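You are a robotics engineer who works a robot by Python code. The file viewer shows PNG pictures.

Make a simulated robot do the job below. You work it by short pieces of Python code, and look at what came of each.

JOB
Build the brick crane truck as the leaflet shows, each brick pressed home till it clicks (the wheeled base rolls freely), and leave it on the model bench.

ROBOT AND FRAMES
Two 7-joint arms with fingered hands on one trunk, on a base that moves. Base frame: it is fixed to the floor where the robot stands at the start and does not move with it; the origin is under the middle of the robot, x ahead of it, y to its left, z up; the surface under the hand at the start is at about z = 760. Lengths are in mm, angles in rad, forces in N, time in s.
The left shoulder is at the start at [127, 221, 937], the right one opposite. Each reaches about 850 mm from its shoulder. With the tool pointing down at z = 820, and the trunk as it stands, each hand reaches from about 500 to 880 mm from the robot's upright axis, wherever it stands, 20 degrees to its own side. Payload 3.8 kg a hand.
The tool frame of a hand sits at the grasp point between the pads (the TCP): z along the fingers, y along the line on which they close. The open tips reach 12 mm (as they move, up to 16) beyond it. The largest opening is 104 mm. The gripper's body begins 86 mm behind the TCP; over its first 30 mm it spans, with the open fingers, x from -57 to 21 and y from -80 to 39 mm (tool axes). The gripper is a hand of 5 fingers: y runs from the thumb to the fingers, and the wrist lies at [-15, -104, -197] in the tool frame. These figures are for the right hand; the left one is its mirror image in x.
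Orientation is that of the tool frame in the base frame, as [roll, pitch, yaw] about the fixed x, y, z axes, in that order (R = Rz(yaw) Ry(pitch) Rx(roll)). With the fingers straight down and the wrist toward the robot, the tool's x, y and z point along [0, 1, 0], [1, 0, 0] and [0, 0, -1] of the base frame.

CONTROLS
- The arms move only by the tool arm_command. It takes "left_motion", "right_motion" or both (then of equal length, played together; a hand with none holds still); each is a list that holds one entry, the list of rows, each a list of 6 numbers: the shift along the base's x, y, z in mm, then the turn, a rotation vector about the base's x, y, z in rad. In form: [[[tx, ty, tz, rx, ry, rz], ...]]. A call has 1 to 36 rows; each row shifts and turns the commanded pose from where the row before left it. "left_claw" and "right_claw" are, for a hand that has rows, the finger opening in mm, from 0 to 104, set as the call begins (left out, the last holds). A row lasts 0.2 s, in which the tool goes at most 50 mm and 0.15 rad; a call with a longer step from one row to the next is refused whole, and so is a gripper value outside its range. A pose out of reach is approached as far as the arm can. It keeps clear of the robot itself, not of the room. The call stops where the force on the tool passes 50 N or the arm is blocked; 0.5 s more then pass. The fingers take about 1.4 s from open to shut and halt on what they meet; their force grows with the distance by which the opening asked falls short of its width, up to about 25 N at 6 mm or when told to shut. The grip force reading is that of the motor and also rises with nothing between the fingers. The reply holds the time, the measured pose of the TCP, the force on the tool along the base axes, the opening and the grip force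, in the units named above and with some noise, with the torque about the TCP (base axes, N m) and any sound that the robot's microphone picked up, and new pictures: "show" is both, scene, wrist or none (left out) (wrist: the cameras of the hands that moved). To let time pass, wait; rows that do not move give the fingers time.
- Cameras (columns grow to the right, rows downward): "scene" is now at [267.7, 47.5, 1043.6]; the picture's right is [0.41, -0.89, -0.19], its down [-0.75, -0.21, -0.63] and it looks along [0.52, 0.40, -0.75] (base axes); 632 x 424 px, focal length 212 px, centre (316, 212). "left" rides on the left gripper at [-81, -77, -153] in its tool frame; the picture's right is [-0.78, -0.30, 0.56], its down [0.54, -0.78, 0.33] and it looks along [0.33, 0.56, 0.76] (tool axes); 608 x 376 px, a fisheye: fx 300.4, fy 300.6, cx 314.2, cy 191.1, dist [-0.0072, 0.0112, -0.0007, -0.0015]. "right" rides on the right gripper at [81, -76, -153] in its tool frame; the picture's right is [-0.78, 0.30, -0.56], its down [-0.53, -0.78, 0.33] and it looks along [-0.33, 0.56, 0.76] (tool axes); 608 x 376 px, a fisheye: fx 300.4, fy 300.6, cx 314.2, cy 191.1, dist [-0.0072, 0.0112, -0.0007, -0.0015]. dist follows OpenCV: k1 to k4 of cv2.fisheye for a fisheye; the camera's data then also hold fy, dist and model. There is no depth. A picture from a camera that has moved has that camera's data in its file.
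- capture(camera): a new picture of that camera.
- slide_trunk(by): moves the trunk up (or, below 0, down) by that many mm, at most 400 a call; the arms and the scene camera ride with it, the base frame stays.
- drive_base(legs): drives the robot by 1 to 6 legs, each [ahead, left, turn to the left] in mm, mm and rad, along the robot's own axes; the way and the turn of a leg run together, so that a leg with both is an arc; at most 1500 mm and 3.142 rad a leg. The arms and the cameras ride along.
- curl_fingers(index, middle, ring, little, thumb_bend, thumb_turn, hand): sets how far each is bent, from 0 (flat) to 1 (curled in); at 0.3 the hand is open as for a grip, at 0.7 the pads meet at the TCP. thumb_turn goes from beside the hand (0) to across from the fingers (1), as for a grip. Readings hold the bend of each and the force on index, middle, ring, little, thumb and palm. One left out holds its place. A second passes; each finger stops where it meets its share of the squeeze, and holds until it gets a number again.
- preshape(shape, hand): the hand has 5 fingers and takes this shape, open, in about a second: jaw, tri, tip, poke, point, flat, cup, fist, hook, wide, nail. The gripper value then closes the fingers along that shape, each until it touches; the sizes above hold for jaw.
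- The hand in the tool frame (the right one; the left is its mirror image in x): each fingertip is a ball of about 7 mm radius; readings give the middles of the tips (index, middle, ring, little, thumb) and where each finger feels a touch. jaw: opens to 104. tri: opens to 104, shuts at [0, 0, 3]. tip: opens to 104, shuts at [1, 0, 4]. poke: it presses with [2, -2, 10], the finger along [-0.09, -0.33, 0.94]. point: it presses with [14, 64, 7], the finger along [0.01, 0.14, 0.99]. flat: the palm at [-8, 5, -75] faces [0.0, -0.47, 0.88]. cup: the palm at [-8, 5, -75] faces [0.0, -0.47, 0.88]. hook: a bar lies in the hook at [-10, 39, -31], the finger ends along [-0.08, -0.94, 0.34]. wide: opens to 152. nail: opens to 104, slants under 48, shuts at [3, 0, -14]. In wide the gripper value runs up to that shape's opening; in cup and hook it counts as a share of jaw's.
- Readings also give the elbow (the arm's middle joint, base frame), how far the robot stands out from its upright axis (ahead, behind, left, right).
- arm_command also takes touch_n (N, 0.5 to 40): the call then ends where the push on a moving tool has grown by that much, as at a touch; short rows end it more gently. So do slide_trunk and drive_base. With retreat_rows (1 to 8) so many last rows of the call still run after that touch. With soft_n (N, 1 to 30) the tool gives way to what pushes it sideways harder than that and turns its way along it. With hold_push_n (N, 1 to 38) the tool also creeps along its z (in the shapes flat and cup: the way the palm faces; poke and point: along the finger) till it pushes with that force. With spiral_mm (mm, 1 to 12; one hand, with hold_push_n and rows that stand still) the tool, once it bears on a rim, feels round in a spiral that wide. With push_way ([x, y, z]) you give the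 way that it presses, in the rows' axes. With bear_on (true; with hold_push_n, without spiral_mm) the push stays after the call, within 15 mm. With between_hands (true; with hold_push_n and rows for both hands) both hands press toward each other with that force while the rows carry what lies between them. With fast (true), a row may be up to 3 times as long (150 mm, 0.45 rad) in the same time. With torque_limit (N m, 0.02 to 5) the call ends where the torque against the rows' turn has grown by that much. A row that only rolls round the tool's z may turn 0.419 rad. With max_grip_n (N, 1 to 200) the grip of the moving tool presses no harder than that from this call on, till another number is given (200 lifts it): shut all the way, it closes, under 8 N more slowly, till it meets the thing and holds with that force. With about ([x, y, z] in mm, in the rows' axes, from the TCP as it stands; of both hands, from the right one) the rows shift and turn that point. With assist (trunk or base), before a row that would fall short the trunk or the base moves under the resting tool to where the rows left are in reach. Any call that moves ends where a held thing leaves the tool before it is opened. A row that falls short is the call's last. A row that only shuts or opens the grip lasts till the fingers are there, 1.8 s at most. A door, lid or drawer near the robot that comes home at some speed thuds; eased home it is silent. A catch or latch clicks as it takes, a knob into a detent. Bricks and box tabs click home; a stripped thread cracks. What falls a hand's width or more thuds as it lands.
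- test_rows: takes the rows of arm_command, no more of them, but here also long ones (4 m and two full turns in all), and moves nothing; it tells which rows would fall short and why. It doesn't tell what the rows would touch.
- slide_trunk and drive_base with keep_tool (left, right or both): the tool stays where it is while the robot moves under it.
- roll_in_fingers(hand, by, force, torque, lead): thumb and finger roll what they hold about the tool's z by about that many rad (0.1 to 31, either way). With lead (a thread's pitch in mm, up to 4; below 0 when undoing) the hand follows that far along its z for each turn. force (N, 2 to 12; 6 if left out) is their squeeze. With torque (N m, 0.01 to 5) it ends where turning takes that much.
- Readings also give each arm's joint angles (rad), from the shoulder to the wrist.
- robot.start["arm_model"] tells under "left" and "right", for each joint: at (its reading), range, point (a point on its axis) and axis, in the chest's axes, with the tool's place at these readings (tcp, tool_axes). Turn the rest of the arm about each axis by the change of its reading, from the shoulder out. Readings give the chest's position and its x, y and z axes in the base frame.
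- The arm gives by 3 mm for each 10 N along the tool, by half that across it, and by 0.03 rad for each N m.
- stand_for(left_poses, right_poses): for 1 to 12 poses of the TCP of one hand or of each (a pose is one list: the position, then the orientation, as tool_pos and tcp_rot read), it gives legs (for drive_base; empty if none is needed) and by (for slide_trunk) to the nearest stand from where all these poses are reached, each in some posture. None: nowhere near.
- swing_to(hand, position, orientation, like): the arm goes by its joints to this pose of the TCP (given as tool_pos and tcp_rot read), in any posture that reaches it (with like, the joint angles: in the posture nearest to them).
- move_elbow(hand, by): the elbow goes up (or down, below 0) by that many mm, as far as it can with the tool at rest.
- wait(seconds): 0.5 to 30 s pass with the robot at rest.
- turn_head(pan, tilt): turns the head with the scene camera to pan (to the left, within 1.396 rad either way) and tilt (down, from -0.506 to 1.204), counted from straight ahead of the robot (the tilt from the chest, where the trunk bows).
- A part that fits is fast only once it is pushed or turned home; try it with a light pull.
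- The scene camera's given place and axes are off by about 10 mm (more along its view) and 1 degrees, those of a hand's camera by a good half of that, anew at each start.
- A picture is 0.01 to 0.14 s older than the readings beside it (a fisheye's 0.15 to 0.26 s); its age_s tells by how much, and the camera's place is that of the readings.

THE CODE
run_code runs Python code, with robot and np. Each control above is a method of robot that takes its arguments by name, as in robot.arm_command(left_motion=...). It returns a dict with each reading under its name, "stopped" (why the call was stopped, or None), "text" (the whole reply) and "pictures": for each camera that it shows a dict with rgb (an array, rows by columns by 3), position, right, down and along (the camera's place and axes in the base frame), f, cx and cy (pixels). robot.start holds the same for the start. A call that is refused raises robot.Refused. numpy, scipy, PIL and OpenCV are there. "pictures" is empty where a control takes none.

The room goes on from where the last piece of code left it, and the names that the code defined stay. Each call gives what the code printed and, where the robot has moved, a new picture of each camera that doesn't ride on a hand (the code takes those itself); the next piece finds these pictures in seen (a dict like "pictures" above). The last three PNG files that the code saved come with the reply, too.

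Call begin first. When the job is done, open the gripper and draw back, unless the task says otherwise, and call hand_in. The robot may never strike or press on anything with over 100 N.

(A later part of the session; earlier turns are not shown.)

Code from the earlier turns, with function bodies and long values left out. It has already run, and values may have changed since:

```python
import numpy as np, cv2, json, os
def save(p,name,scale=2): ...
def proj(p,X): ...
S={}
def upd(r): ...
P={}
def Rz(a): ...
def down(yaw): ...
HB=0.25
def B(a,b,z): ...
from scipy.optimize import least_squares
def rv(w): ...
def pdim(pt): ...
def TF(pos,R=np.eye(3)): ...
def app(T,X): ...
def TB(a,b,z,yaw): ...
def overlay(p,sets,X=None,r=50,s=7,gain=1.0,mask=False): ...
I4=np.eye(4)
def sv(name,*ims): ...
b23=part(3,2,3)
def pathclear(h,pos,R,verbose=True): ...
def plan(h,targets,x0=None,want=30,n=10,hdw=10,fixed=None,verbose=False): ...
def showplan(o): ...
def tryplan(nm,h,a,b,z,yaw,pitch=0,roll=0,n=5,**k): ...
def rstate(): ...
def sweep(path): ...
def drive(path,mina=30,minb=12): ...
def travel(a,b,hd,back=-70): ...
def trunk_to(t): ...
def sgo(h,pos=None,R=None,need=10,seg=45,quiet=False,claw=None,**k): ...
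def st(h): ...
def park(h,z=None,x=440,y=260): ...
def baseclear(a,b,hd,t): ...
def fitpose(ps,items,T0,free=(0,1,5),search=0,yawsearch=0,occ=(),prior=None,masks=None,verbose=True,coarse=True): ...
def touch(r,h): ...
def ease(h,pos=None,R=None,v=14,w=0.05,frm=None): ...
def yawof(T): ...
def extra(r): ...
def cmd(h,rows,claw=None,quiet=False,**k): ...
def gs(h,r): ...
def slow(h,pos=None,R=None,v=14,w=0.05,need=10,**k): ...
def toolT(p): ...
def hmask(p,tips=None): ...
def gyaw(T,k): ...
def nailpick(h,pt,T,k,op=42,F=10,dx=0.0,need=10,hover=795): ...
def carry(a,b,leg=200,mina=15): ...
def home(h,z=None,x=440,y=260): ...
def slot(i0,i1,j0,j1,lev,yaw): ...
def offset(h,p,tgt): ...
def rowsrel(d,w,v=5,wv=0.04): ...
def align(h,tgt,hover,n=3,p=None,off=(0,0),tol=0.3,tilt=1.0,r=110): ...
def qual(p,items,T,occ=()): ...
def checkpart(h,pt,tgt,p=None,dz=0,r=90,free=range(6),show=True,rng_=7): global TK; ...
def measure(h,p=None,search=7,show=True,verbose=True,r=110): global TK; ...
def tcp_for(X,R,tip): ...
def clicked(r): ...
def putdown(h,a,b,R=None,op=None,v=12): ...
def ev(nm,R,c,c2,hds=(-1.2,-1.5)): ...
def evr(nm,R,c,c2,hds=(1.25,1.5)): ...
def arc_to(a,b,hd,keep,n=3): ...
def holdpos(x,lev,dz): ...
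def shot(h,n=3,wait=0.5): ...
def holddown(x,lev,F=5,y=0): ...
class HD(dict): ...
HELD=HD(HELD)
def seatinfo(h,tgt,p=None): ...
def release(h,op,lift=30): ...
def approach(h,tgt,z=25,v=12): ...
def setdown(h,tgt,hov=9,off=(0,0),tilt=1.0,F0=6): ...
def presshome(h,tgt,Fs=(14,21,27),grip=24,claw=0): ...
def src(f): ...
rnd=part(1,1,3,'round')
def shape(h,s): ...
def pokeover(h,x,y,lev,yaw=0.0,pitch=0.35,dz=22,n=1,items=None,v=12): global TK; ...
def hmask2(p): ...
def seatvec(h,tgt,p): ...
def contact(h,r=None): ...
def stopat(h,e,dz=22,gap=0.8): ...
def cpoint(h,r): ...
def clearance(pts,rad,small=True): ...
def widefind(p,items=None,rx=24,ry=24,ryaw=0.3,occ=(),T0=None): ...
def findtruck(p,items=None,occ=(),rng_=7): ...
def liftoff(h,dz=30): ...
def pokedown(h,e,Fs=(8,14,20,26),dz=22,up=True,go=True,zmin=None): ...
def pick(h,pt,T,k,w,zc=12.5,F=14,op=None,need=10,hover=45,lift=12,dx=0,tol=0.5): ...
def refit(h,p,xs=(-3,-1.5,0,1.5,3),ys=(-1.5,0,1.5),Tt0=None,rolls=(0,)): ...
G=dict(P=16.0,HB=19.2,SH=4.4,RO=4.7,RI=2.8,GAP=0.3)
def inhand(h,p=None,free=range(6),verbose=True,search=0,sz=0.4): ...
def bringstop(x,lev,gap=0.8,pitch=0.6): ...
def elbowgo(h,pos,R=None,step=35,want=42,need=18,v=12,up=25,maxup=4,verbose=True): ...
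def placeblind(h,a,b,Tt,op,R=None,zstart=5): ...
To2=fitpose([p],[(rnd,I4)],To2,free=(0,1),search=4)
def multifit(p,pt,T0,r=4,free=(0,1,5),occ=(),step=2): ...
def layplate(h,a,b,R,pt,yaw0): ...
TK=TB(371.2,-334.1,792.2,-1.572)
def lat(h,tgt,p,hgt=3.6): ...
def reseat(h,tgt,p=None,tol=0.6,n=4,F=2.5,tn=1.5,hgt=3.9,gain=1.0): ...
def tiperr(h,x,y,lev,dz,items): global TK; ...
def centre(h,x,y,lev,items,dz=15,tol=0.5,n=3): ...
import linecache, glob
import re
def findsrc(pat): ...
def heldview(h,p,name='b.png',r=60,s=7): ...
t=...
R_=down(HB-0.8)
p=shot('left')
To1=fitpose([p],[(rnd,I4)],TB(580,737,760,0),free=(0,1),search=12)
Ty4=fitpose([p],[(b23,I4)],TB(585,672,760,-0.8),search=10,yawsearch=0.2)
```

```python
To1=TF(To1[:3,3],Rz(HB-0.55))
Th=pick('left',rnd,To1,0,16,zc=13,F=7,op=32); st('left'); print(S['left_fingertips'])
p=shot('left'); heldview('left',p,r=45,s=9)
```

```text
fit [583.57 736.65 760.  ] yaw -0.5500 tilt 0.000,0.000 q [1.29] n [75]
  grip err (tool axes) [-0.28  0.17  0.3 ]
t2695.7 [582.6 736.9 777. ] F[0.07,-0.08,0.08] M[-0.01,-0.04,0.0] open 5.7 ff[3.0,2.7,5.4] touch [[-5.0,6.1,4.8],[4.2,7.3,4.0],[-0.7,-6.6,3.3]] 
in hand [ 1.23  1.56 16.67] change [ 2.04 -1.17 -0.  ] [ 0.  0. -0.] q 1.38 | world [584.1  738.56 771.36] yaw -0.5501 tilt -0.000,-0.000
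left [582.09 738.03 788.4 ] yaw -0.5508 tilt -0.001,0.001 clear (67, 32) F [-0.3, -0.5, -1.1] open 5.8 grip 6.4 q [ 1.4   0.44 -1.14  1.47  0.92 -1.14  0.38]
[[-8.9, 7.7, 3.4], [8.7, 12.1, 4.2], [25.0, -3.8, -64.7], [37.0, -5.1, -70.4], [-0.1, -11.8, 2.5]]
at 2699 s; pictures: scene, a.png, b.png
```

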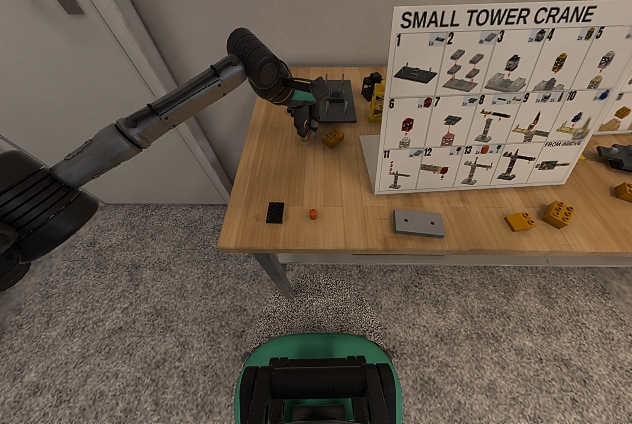

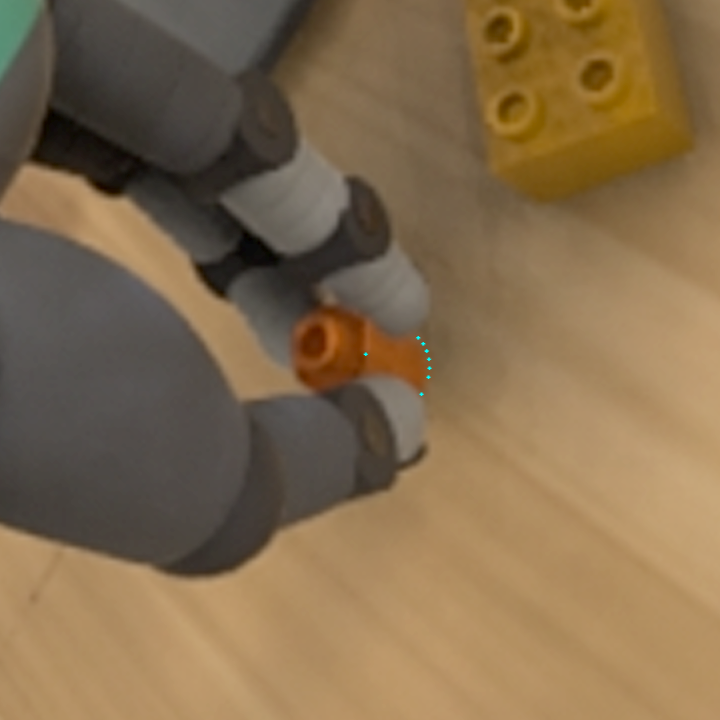

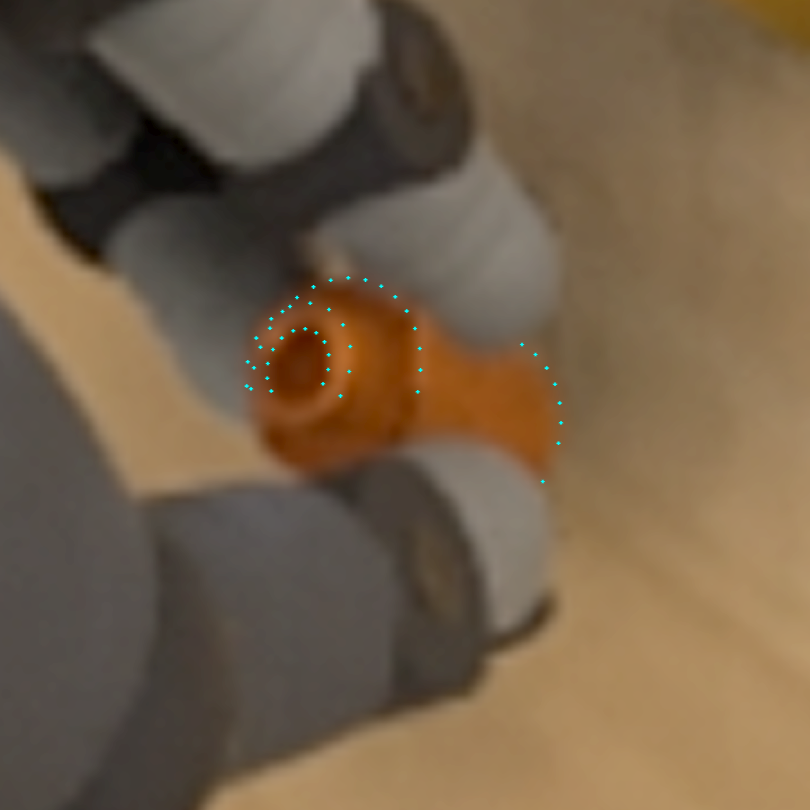

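```python
Tt=TF([0.3,1.0,16.7],HELD['left'][1][:3,:3]); HELD['left']=(rnd,Tt)
slow('left',B(580,738,830),v=8); slow('left',B(440,700,830),down(HB-0.8),v=12); st('left')
To1=placeblind('left',385,655,Tt,32,R=down(HB-0.8))
p=shot('left'); To1=fitpose([p],[(rnd,I4)],To1,free=(0,1),search=4); To2=fitpose([p],[(rnd,I4)],To2,free=(0,1),search=4)
sv('a.png',overlay(p,[([(rnd,I4)],To1),([(rnd,I4)],To2)],r=130,s=3,gain=1.3))
print([gyaw(Ty4,k)-HB for k in (-1,0,1)])
for k in (-1,0,1):
    R_=down(gyaw(Ty4,k)); o=plan('left',[(np.r_[Ty4[:2,3],776],R_),(np.r_[Ty4[:2,3],850],R_)],n=2,hdw=5,want=50,fixed={2:0.0,3:138},x0=np.r_[-60,720,0,138,np.tile(S['left_joint angles'],2)]); showplan(o[0])
```

```text
left [439.35 698.83 830.4 ] yaw -0.8038 tilt -0.005,-0.003 clear (55, 31) F [-0.4, -0.2, -0.2] open 5.9 grip 4.6 q [ 1.37  0.59 -1.15  2.    0.98 -1.27  0.48]
t2715.1 [385.1 653.6 776.9] F[0.0,0.2,0.5] M[-0.02,-0.04,-0.01] open 6.0 ff[2.9,4.6,5.1] touch [[-5.1,5.8,4.2],[6.0,7.7,4.3],[1.6,-5.4,3.1]] TOUCHSTOP
fit [387.52 655.43 760.  ] yaw -0.8016 tilt 0.000,0.000 q [1.46] n [75]
fit [365.33 724.95 760.  ] yaw -0.2474 tilt 0.000,0.000 q [1.41] n [75]
[np.float64(-2.3707794478958277), np.float64(-0.7999831211009313), np.float64(0.7708132056939654)]
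  cost 2 err 0.1 clear [(60, 34), (47, 28)] base 23 stand [ 36.96 586.03  -0.   138.  ] q [ 1.81  0.43 -1.78  1.08  2.29 -1.5  -1.81]
  cost 14 err 0.3 clear [(42, 33), (64, 29)] base 64 stand [ -4.06 645.04  -0.   138.  ] q [ 1.31  0.57 -1.11  1.65  1.05 -1.1   0.15]
  cost 2995 err 3.8 clear [(-3, 23), (-10, 30)] base 150 stand [-45.43 360.17   0.   138.  ] q [ 1.69  0.94 -1.59  1.63  0.83 -1.39  1.56]
at 2720 s; pictures: scene, a.png
```

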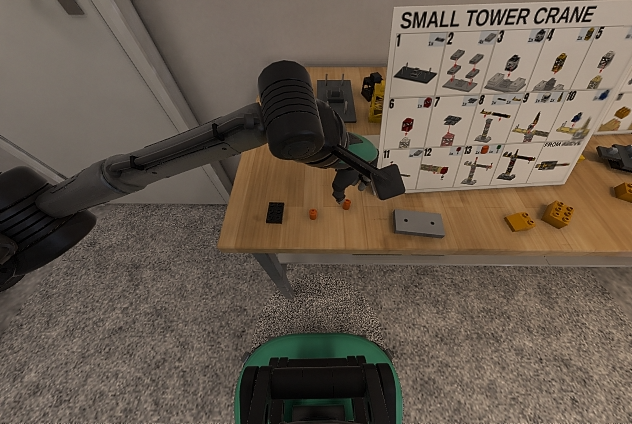

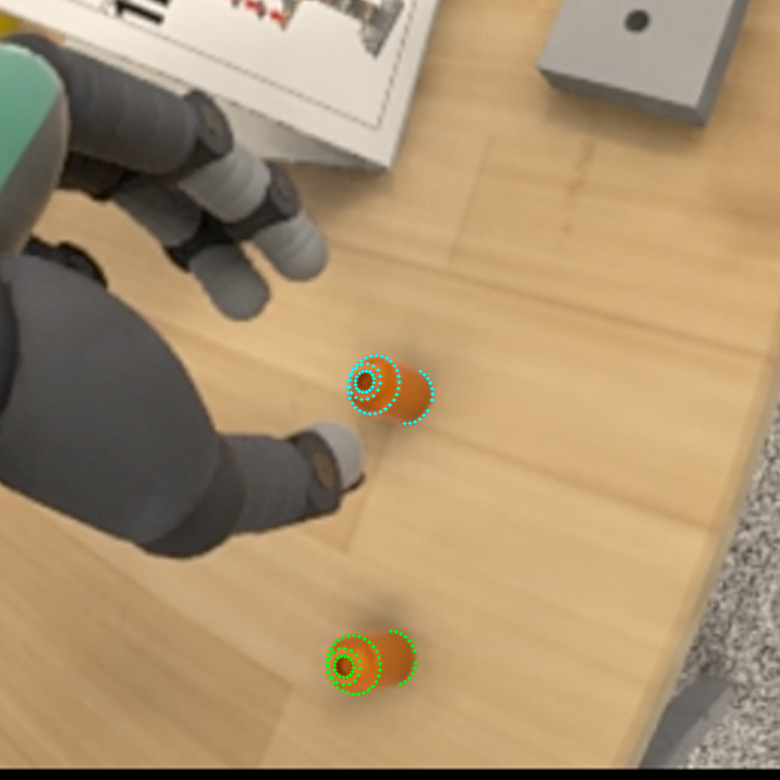

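```python
slow('left',B(400,720,880),v=12); cmd('left',[[0]*6]*3,claw=64,quiet=True)
R_=down(gyaw(Ty4,0))
slow('left',B(540,720,880),R_,v=16); slow('left',np.r_[Ty4[:2,3],850],R_,v=12); st('left'); print(pathclear('left',np.r_[Ty4[:2,3],776],R_))
p=shot('left'); Ty4=fitpose([p],[(b23,I4)],Ty4,search=3); save(p,'b.png')
```

```text
left [588.69 670.5  849.9 ] yaw -0.7968 tilt 0.000,-0.004 clear (63, 26) F [-0.6, 0.3, 0.0] open 66.6 grip 0.1 q [ 1.53  0.25 -1.11  1.28  1.1  -1.18  0.11]
(41, 33, np.float64(0.0))
fit [589.36 671.   760.  ] yaw -0.8083 tilt 0.000,0.000 q [1.29] n [378]
at 2730 s; pictures: scene, b.png
```

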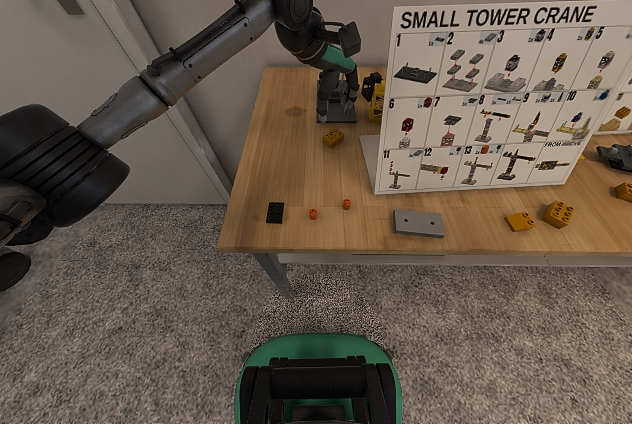

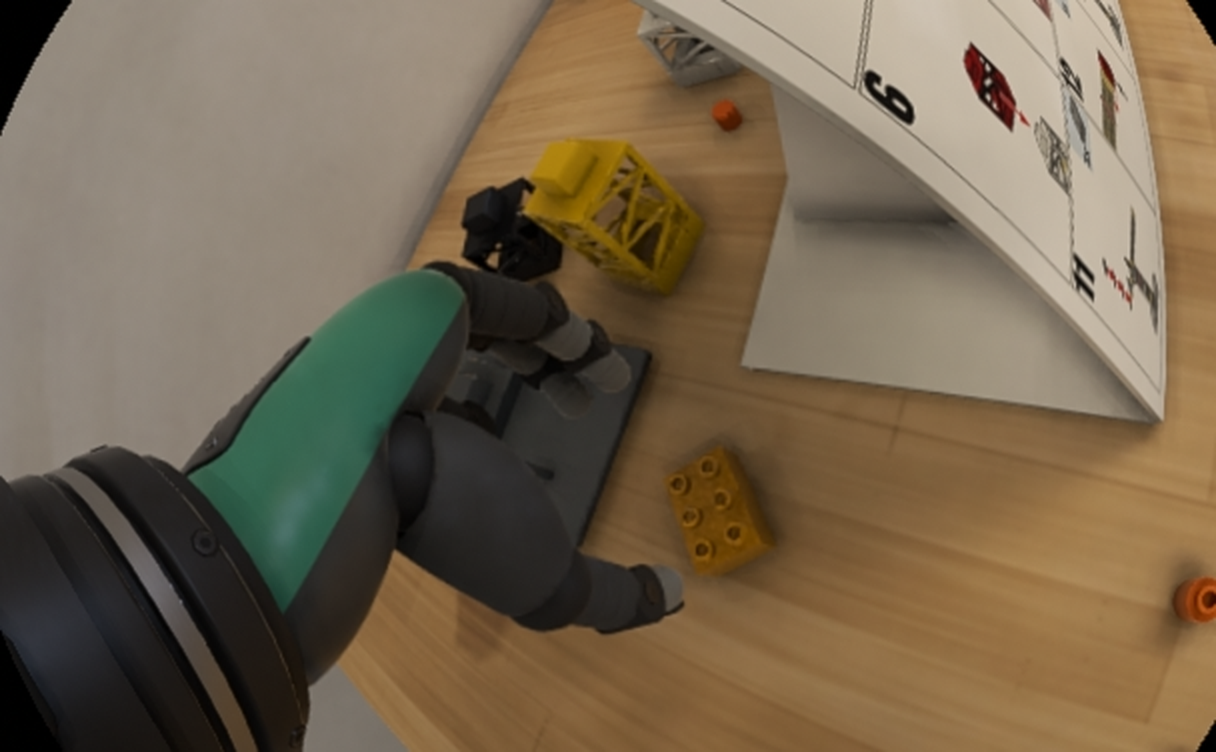

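```python
Th=pick('left',b23,Ty4,0,48,zc=12,op=62); st('left')
slow('left',B(575,690,850),v=8); slow('left',B(480,815,865),down(HB-1.2),v=12); st('left')
carry(-190,720); st('left'); p,Th=inhand('left')
shape('right','tri'); cmd('right',[[0]*6]*3,claw=32,quiet=True); st('right')
print(pathclear('right',B(330,600,950),down(HB+0.3)))
```

```text
fit [589.87 670.81 760.  ] yaw -0.8103 tilt 0.000,0.000 q [1.2] n [355]
  grip err (tool axes) [-1.69 -0.46 -2.54]
  grip err (tool axes) [0.86 0.29 1.02]
  grip err (tool axes) [ 0.19 -0.73  0.76]
t2739.7 [589.2 670.2 776.5] F[0.09,-0.06,-0.12] M[0.01,0.01,0.01] open 40.8 ff[7.0,6.7,13.7] touch [[-8.8,22.2,3.6],[7.7,22.0,4.2],[0.0,-25.2,2.7]] 
in hand [ 0.24 -1.76 16.4 ] change [ 0.2   0.24 -0.01] [ 0.011 -0.005 -0.002] q 1.25 | world [588.54 671.66 772.29] yaw -0.8043 tilt 0.012,-0.006
left [589.48 669.99 788.7 ] yaw -0.8148 tilt -0.005,0.002 clear (45, 33) F [0.5, -0.2, 0.4] open 40.8 grip 14.6 q [ 1.44  0.24 -1.13  1.22  1.07 -1.09  0.04]
left [479.3  815.68 864.2 ] yaw -1.1998 tilt -0.001,-0.002 clear (164, 31) F [-0.1, -0.5, 0.0] open 39.3 grip 13.6 q [ 1.35  0.79 -0.92  1.8   1.51 -1.3  -0.35]
stand [-186.88  723.63    0.    138.  ]
left [351.61 816.8  863.8 ] yaw -1.1998 tilt -0.003,-0.002 clear (201, 32) F [1.2, -0.6, -0.5] open 39.9 grip 14.1 q [ 1.35  0.79 -0.93  1.8   1.51 -1.3  -0.35]
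in hand [ 0.35 -1.98 16.41] change [-0.22  0.11 -0.01] [-0.025 -0.004  0.004] q 1.48 | world [350.3  818.9  847.59] yaw -1.1874 tilt -0.010,-0.012
right [ 212.67  446.05 1120.6 ] yaw 0.4002 tilt 0.001,0.003 clear (328, 32) F [0.7, -0.4, 1.0] open 30.5 grip 0.1 q [ 1.75  1.29 -0.52  2.07  1.78 -1.83  0.43]
(138, 32, np.float64(0.0))
at 2755 s; pictures: scene, a.png
```

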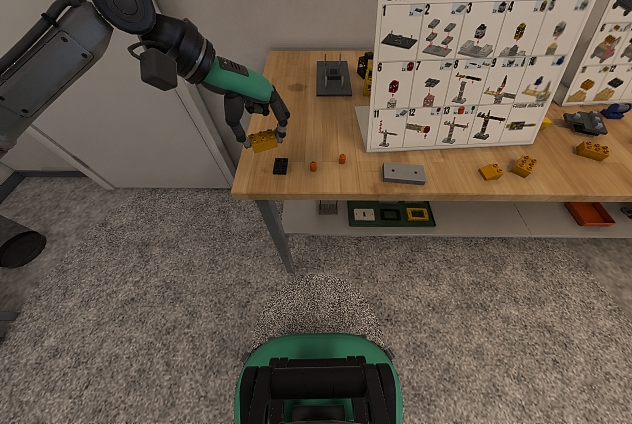

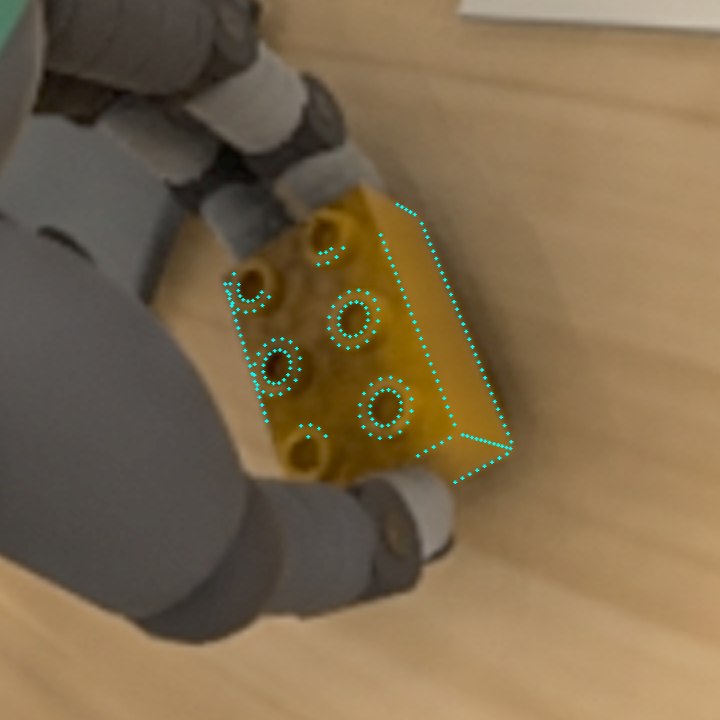

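```python
slow('right',B(320,590,950),down(HB+0.5),v=25,w=0.08); st('right')
print([pathclear('right',B(387,655,776),down(HB+y)) for y in (0.2,0.5,0.8)])
slow('right',B(375,650,850),down(HB+0.5),v=16)
To1=TF(To1[:3,3],Rz(HB+0.5))
Th=pick('right',rnd,To1,0,16,zc=13.3,F=8,op=32); st('right'); print(S['right_fingertips'])
p=shot('right'); heldview('right',p,r=45,s=9); P['rnd1']=p
```

```text
right [320.16 590.96 951.3 ] yaw 0.4992 tilt 0.004,-0.002 clear (149, 33) F [-1.1, 0.3, -1.2] open 31.0 grip 0.0 q [ 1.49  0.96 -0.87  2.13  1.26 -1.48  0.55]
[(22, 33, np.float64(0.0)), (24, 33, np.float64(0.0)), (31, 33, np.float64(0.0))]
fit [386.82 655.41 760.  ] yaw 0.5000 tilt 0.000,0.000 q [1.55] n [75]
  grip err (tool axes) [ 0.12  1.1  -0.61]
t2770.4 [386.5 653.9 777. ] F[0.09,0.04,0.25] M[0.02,-0.01,0.02] open 7.2 ff[4.8,4.3,7.7] touch [[4.1,4.7,3.9],[-4.3,4.5,4.0],[0.3,-8.3,2.3]] 
in hand [ 0.32  7.52 16.59] change [ 2.4  -0.32 -0.01] [-0.  0. -0.] q 0.81 | world [393.98 658.58 771.17] yaw 0.5004 tilt -0.001,-0.000
right [387.66 654.44 787.6 ] yaw 0.5042 tilt 0.002,0.001 clear (26, 33) F [-0.4, -0.2, 0.2] open 7.2 grip 7.8 q [ 1.3   0.71 -1.11  1.84  0.89 -1.19  0.54]
[[8.9, 8.8, 4.1], [-9.4, 9.2, 4.3], [-25.7, -4.4, -66.4], [-36.8, -4.9, -70.4], [0.0, -13.9, 3.0]]
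at 2774 s; pictures: scene, a.png, b.png
```

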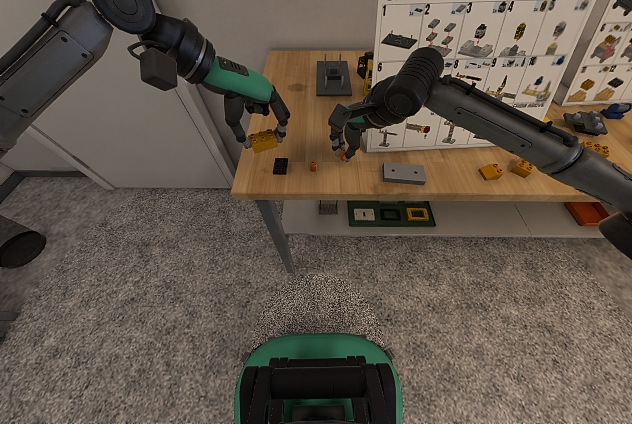

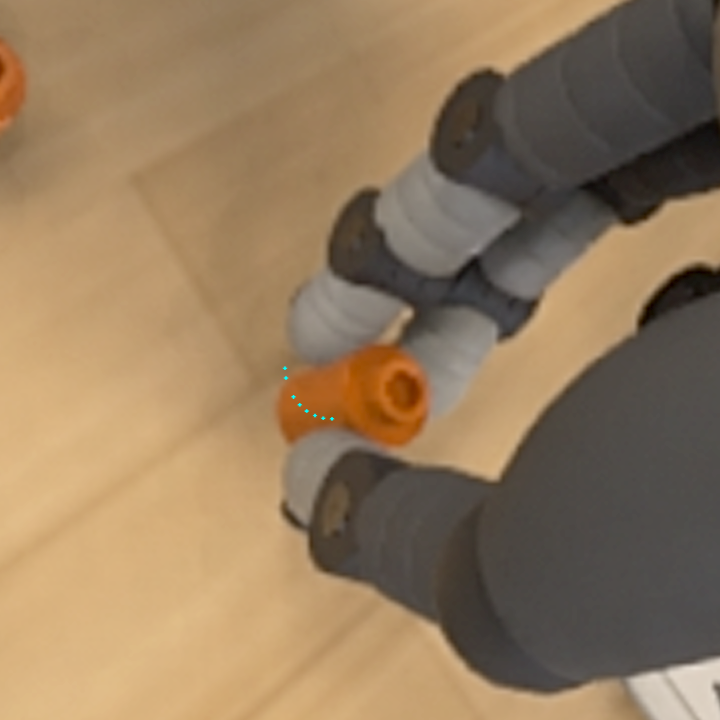

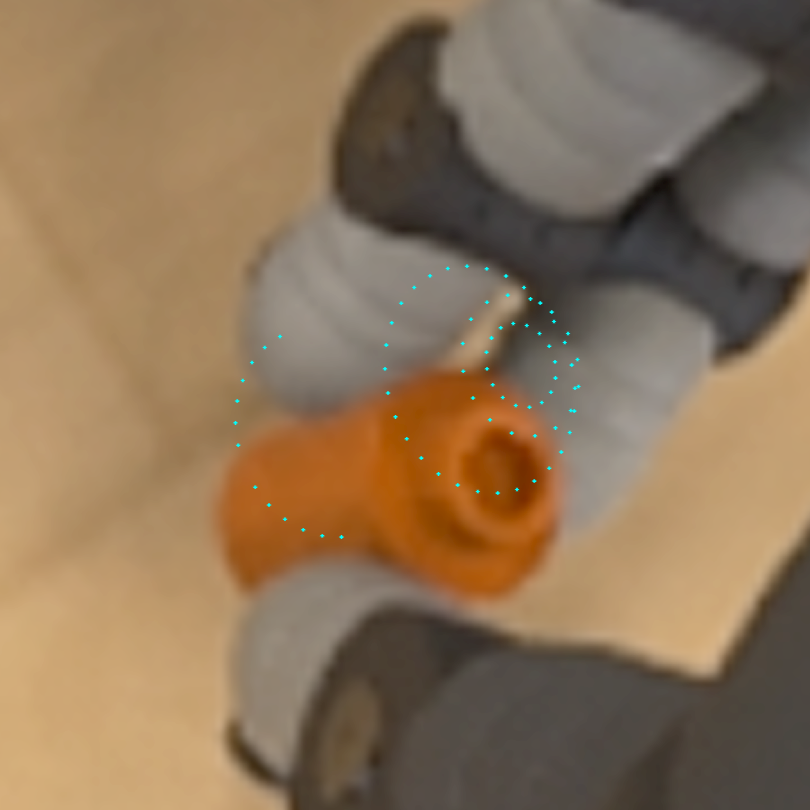

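```python
print(G)
from scipy.spatial import ConvexHull
def rndsil(p,T):
    t=np.linspace(0,2*np.pi,72,endpoint=False); c=np.c_[np.cos(t),np.sin(t),0*t]; X,_,H=pdim(rnd); out=[]
    for r_,z0,z1 in((X,0,H),(G['RO'],H,H+G['SH'])):
        uv=proj(p,app(T,np.vstack([c*r_+[0,0,z0],c*r_+[0,0,z1]]))); out.append(ConvexHull(uv))
    return out
def roundfit(h,p,T0=None,free=(0,1,3,4),show=None,bgok=True,wt=0.03):
    Tt=HELD[h][1] if T0 is None else T0; tT=toolT(p); sg=1 if h=='right' else -1
    c=proj(p,app(tT@Tt,[0,0,11])); s=6; r=32
    M=np.array([[s,0,s*(r-c[0])],[0,s,s*(r-c[1])]],float); im=cv2.warpAffine(np.asarray(p['rgb'],np.float32),M,(2*r*s,2*r*s),flags=cv2.INTER_CUBIC)
    o=(im[...,0]-im[...,1])/(im.sum(2)+1); sat=(im[...,0]-im[...,2])/(im.sum(2)+1)
    m=((o>0.19)&(o<0.42)&(sat>0.3)).astype(np.uint8); m=cv2.morphologyEx(m,cv2.MORPH_OPEN,np.ones((7,7),np.uint8)); n,lab=cv2.connectedComponents(m); m=(lab==lab[r*s,r*s]).astype(np.uint8)
    cs=max(cv2.findContours(m,cv2.RETR_EXTERNAL,cv2.CHAIN_APPROX_NONE)[0],key=len)[:,0].astype(float)
    k=np.arange(0,len(cs),4); tn=cs[(k+6)%len(cs)]-cs[k-6]; tn/=np.linalg.norm(tn,axis=1,keepdims=True); nn=np.c_[-tn[:,1],tn[:,0]]; q=cs[k]
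    if m[int(q[0,1]+5*nn[0,1]),int(q[0,0]+5*nn[0,0])]: nn=-nn
    # sub-pixel: half way between inside and outside colour
    ts=np.arange(-14,14.1,1); pts=[]
    for a,b in zip(q,nn):
        L=cv2.remap(im,(a[0]+ts*b[0]).astype(np.float32)[None],(a[1]+ts*b[1]).astype(np.float32)[None],cv2.INTER_LINEAR)[0]; d=L[-3:].mean(0)-L[:3].mean(0); f=(L-L[:3].mean(0))@d/(d@d+1e-6)
        pts.append(a+b*(14-np.clip(f,0,1).sum()+0.5))
    pts=np.array(pts)/s-r+c
    A=np.array(p['tips'][4],float); keep=np.ones(len(pts),bool)
    for t in np.linspace(0,1,8):
        X=app(tT,A+t*np.array([0,-3,-24.])); keep&=np.linalg.norm(pts-proj(p,X),axis=1)>300*7.6/np.linalg.norm(X-p['position'])
    pts=pts[keep]
    # hole of the stud
    hc=proj(p,app(tT@Tt,[0,0,pdim(rnd)[2]+G['SH']])); g=im.sum(2); t=np.linspace(0,2*np.pi,32,endpoint=False); cc=np.c_[np.cos(t),np.sin(t),0*t]
    ring=lambda T,rr: (proj(p,app(T,cc*rr+[0,0,pdim(rnd)[2]+G['SH']]))-c+r)*s
    ri,ro=ring(tT@Tt,G['RI']-0.5),ring(tT@Tt,G['RI']+0.7); best=(-1e9,None)
    for dx in np.arange(-30,31,1.0):
        for dy in np.arange(-30,31,1.0):
            a=(ri+[dx,dy]).round().astype(int); b=(ro+[dx,dy]).round().astype(int); sc=np.log1p(np.clip(g[b[:,1],b[:,0]]-g[a[:,1],a[:,0]],0,None)/20).sum()*m[b[:,1],b[:,0]].mean()**2
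            if sc>best[0]: best=(sc,np.array([dx,dy]))
    hc=hc+best[1]/s; free=list(free)
    def mk(y):
        x=np.zeros(6); x[free]=y; return Tt@TF([0,0,12])@TF(x[:3],rv(x[3:]/20))@TF([0,0,-12]),x
    def f(y):
        T,x=mk(y); H_=rndsil(p,tT@T); d=np.min([(pts@hh.equations[:,:2].T+hh.equations[:,2]).max(1) for hh in H_],0)
        return np.r_[d,3*(proj(p,app(tT@T,[0,0,pdim(rnd)[2]+G['SH']]))-hc),wt*x]
    so=least_squares(f,np.zeros(len(free)),loss='soft_l1',f_scale=0.4,diff_step=1e-3,x_scale=1.0); T,x=mk(so.x)
    print('round in hand: foot',T[:3,3].round(2),'axis',T[:3,2].round(3),'rms px',np.sqrt(np.mean(so.fun[:len(pts)]**2)).round(2),'n',len(pts),'hole res',(so.fun[len(pts):len(pts)+2]/3).round(2))
    if show:
        v=np.ascontiguousarray(np.clip(im*1.3,0,255).astype(np.uint8)); v=cv2.resize(v,None,fx=2,fy=2,interpolation=cv2.INTER_CUBIC)
        for u in (pts-c+r)*s*2: cv2.circle(v,(int(u[0]),int(u[1])),2,(0,0,255),-1)
        for hh in rndsil(p,tT@T): cv2.polylines(v,[((hh.points[hh.vertices]-c+r)*s*2).astype(np.int32)],True,(0,255,255),1)
        cv2.polylines(v,[(ring(tT@T,G['RI'])*2).astype(np.int32)],True,(0,255,0),1); sv(show,v)
    return T
T0=TF([0,-1,16.9],np.diag([1.,-1,-1]))
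T=roundfit('right',p,T0,show='a.png'); T=roundfit('right',p,T,show='a.png'); roundfit('right',p,T0,free=(0,1))
```

```text
{'P': 16.0, 'HB': 19.2, 'SH': 4.4, 'RO': 4.7, 'RI': 2.8, 'GAP': 0.3}
round in hand: foot [-1.42  1.07 16.88] axis [ 0.028 -0.042 -0.999] rms px 2.5 n 120 hole res [-0.47 -0.  ]
round in hand: foot [11.52 -0.24 12.05] axis [-0.68   0.421 -0.601] rms px 17.41 n 325 hole res [ -0.17 -12.06]
round in hand: foot [-1.16  0.5  16.9 ] axis [ 0.  0. -1.] rms px 2.68 n 120 hole res [ 0.28 -0.35]
at 2774 s; pictures: a.png
```

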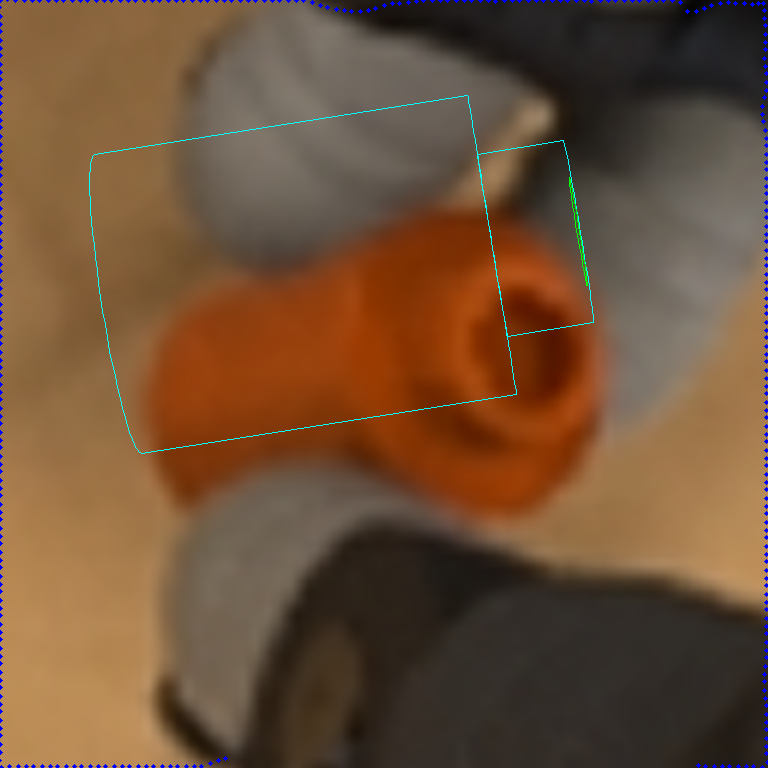

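```python
t=findsrc('def roundfit')[-1][1].replace("(o>0.19)&(o<0.42)&(sat>0.3)","(o>0.24)&(o<OMAX)&(sat>0.3)"); OMAX=0.7; RFSRC=t; exec(t)
T=roundfit('right',p,T0,show='a.png'); T=roundfit('right',p,T,show='a.png'); roundfit('right',p,T0,free=(0,1)); roundfit('right',p,T,free=(0,1,2,3,4))
```

```text
Traceback (most recent call last):
  File "code285", line 1, in <module>
    t=findsrc('def roundfit')[-1][1].replace("(o>0.19)&(o<0.42)&(sat>0.3)","(o>0.24)&(o<OMAX)&(sat>0.3)"); OMAX=0.7; RFSRC=t; exec(t)
      ~~~~~~~~~~~~~~~~~~~~~~~^^^^
IndexError: list index out of range
at 2774 s; pictures: none, as the robot has not moved
```

```python
def findsrc(pat):
    out=[]
    for n in range(0,1000):
        L=linecache.getlines('code%d'%n)
        for i,l in enumerate(L):
            if re.match(pat,l):
                j=i+1
                while j<len(L) and (L[j].startswith((' ','\t')) or not L[j].strip()): j+=1
                out.append((n,''.join(L[i:j])))
    return out
t=findsrc('def roundfit')[-1][1].replace("(o>0.19)&(o<0.42)&(sat>0.3)","(o>0.24)&(o<OMAX)&(sat>0.3)"); OMAX=0.7; RFSRC=t; exec(t)
T=roundfit('right',p,T0,show='a.png'); T=roundfit('right',p,T,show='a.png'); roundfit('right',p,T0,free=(0,1)); roundfit('right',p,T,free=(0,1,2,3,4))
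```

```text
round in hand: foot [-1.52  1.03 16.88] axis [ 0.039 -0.047 -0.998] rms px 2.71 n 118 hole res [-0.75  0.08]
round in hand: foot [-1.52  1.03 16.88] axis [ 0.038 -0.047 -0.998] rms px 2.68 n 117 hole res [-0.82  0.03]
round in hand: foot [-1.2   0.41 16.9 ] axis [ 0.  0. -1.] rms px 2.92 n 118 hole res [ 0.3  -0.19]
round in hand: foot [-7.04  6.41 29.98] axis [-0.064  0.049 -0.997] rms px 2.24 n 117 hole res [ 0.07 -1.3 ]
at 2774 s; pictures: a.png
```

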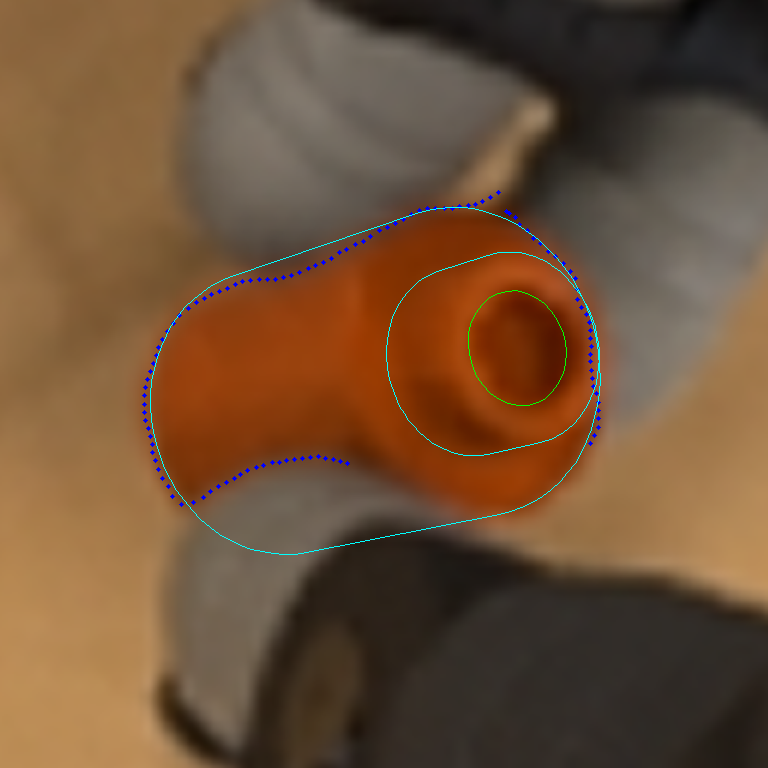

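```python
t=RFSRC.replace("300*7.6/np","300*0.1/np").replace("loss='soft_l1',f_scale=0.4","loss='cauchy',f_scale=0.35").replace("np.sqrt(np.mean(so.fun[:len(pts)]**2)).round(2)","np.median(np.abs(so.fun[:len(pts)])).round(2)"); RFSRC=t; exec(t)
T=roundfit('right',p,T0,free=(0,1)); T=roundfit('right',p,T,show='a.png'); T=roundfit('right',p,T,show='a.png')
HELD['right']=(rnd,T)
slow('right',B(360,650,880),down(HB+0.4),v=8); slow('left',B(350,840,900),v=8)
p=shot('right'); T=roundfit('right',p,show='b.png')
print(sweep([(-190,-330,0)]),sweep([(-190,-130,0)]))
```

```text
round in hand: foot [-1.23  0.33 16.9 ] axis [ 0.  0. -1.] rms px 0.39 n 148 hole res [ 0.29 -0.05]
round in hand: foot [-1.42  0.28 16.9 ] axis [ 0.019  0.    -1.   ] rms px 0.3 n 148 hole res [-0.21 -0.31]
round in hand: foot [-1.42  0.28 16.9 ] axis [ 0.019  0.    -1.   ] rms px 0.32 n 148 hole res [-0.16 -0.33]
round in hand: foot [-1.19  0.71 16.9 ] axis [ 0.006 -0.011 -1.   ] rms px 0.47 n 148 hole res [-0.99  0.16]
(247, 81) (247, 80)
at 2781 s; pictures: scene, a.png, b.png
```

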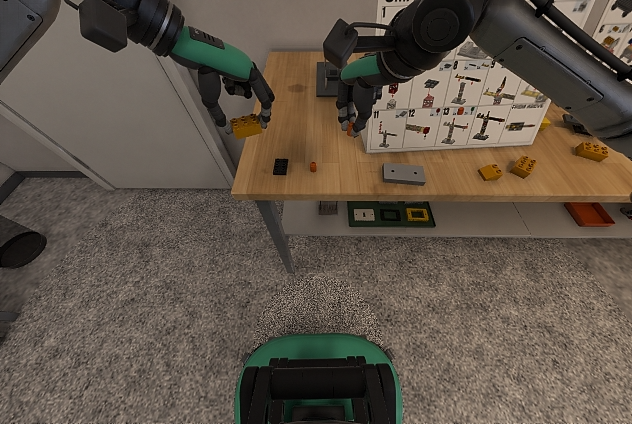

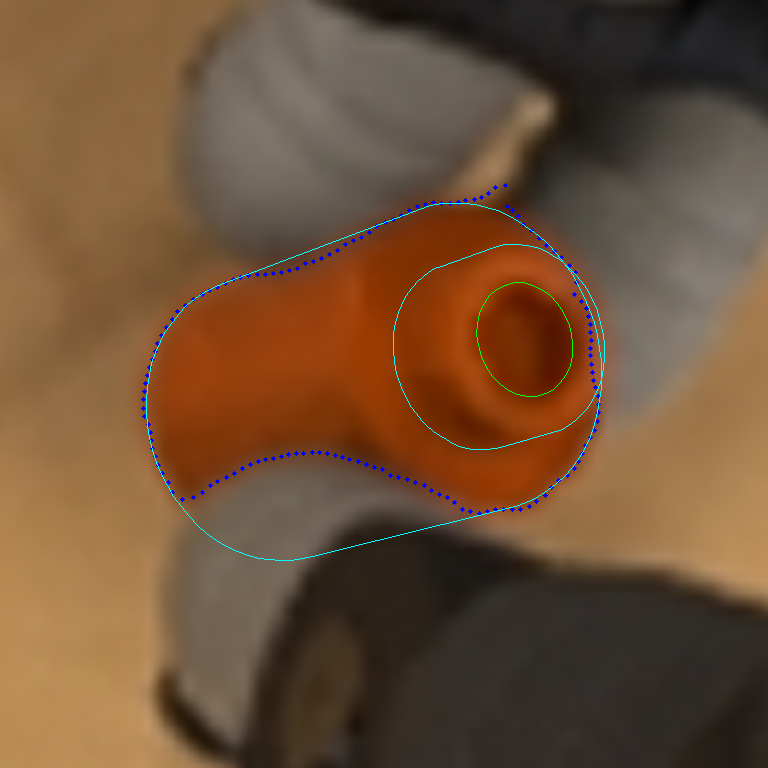

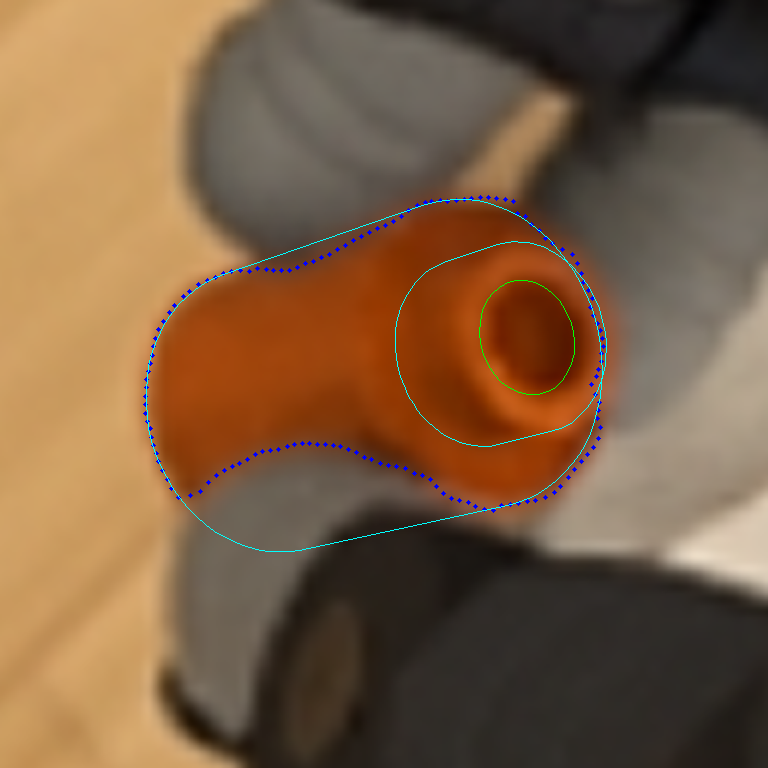

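```python
RFSRC=RFSRC.replace("(o>0.24)","(o>0.275)"); exec(RFSRC); OMAX=0.53
_inhand0=inhand
def inhand(h,p=None,free=range(6),verbose=True,search=0,sz=0.4):
    if HELD[h][0]['kind']!='round': return _inhand0(h,p,free,verbose,search,sz)
    p=p or shot(h); T=roundfit(h,p,free=RFREE,show='c.png')
    if np.linalg.norm(T[:3,3]-HELD[h][1][:3,3])<3.5: HELD[h]=(rnd,T)
    else: print('   round fit rejected')
    return p,toolT(p)@HELD[h][1]
RFREE=(0,1)
HELD['right']=(rnd,TF([-1.25,0.5,16.9],rv(np.array([0,-0.01,0]))@np.diag([1.,-1,-1])))
slow('right',B(340,620,915),down(HB+0.2),v=8)
carry(-190,-120,leg=430); st('left'); st('right')
p,T=inhand('right'); p,T=inhand('left'); save(p,'b.png')
```

```text
stand [-190.83 -116.41   -0.    139.  ]
left [348.11  -1.26 899.3 ] yaw -1.2048 tilt -0.001,-0.005 clear (192, 25) F [-0.3, -0.5, -0.6] open 39.6 grip 13.9 q [ 1.39  0.83 -0.87  1.79  1.58 -1.37 -0.37]
right [ 341.41 -219.08  916.3 ] yaw 0.1962 tilt 0.000,-0.006 clear (272, 32) F [0.4, 0.2, -0.1] open 6.7 grip 8.0 q [ 1.46  0.79 -0.97  2.1   0.96 -1.6   0.9 ]
round in hand: foot [-0.91  0.43 16.9 ] axis [ 0.01  0.   -1.  ] rms px 0.75 n 157 hole res [-0.16  0.17]
in hand [-0.09 -2.01 16.43] change [-0.04 -0.44 -0.03] [-0.018 -0.001  0.001] q 1.49 | world [347.7   -0.57 883.17] yaw -1.1900 tilt -0.028,-0.014
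at 2791 s; pictures: scene, c.png, b.png
```

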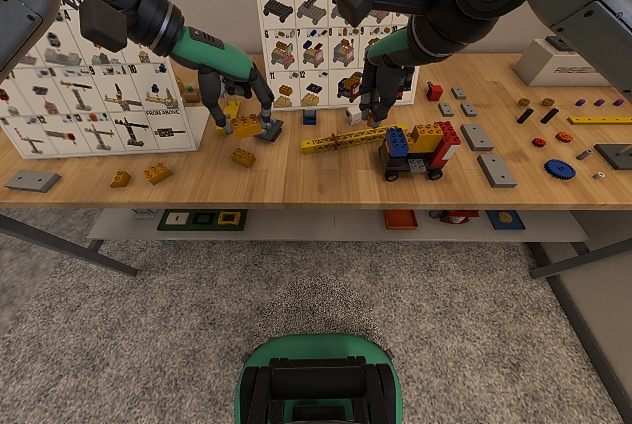

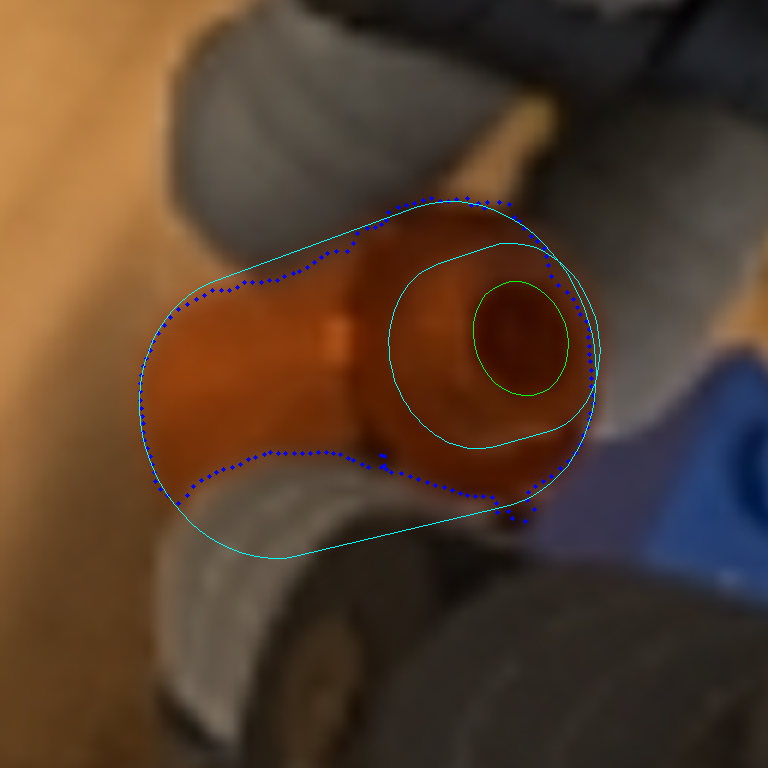

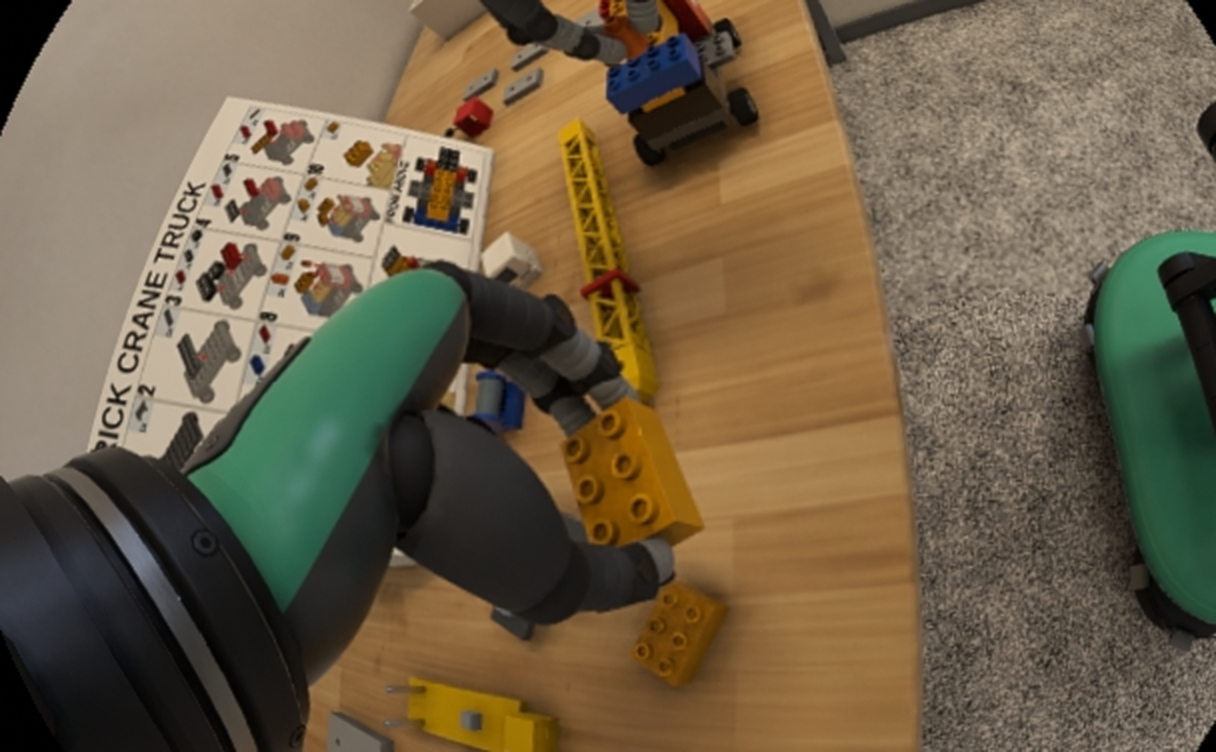

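```python
slow('right',B(350,-300,925),down(HB+0.1),v=10)
Ty4=putdown('left',340,-50,R=down(HB-1.5),op=62)
slow('left',B(345,-50,940),v=14); shape('left','poke')
carry(-190,-230); st('left'); st('right')
tgt=slot(7,7,3,3,10,0)
slow('right',app(TK,[56,24,64+17+35]),down(HB+0.0),v=10)
p=measure('right',search=7)
```

```text
fit [340.78 -48.99 760.  ] yaw -1.4940 tilt 0.000,0.000 q [1.54] n [353]
stand [-189.99 -232.73    0.    140.  ]
left [ 346.25 -163.75  937.9 ] yaw -1.5008 tilt 0.002,0.001 clear (276, 33) F [-0.7, -0.3, -0.1] open 0.0 grip 0.0 q [ 1.51  0.63 -0.88  1.63  1.68 -1.53 -0.57]
right [ 348.99 -414.53  925.1 ] yaw 0.0962 tilt -0.004,0.005 clear (241, 33) F [-0.3, -0.7, -0.1] open 7.4 grip 7.9 q [ 1.41  0.97 -0.87  2.1   1.03 -1.57  0.83]
round in hand: foot [-0.93  0.2  16.9 ] axis [ 0.01  0.   -1.  ] rms px 1.3 n 203 hole res [-0.07 -0.3 ]
truck [ 371.75 -341.78  792.31] yaw -1.5599 tilt 0.000,0.000 q 1.59
at 2816 s; pictures: scene, c.png, a.png
```

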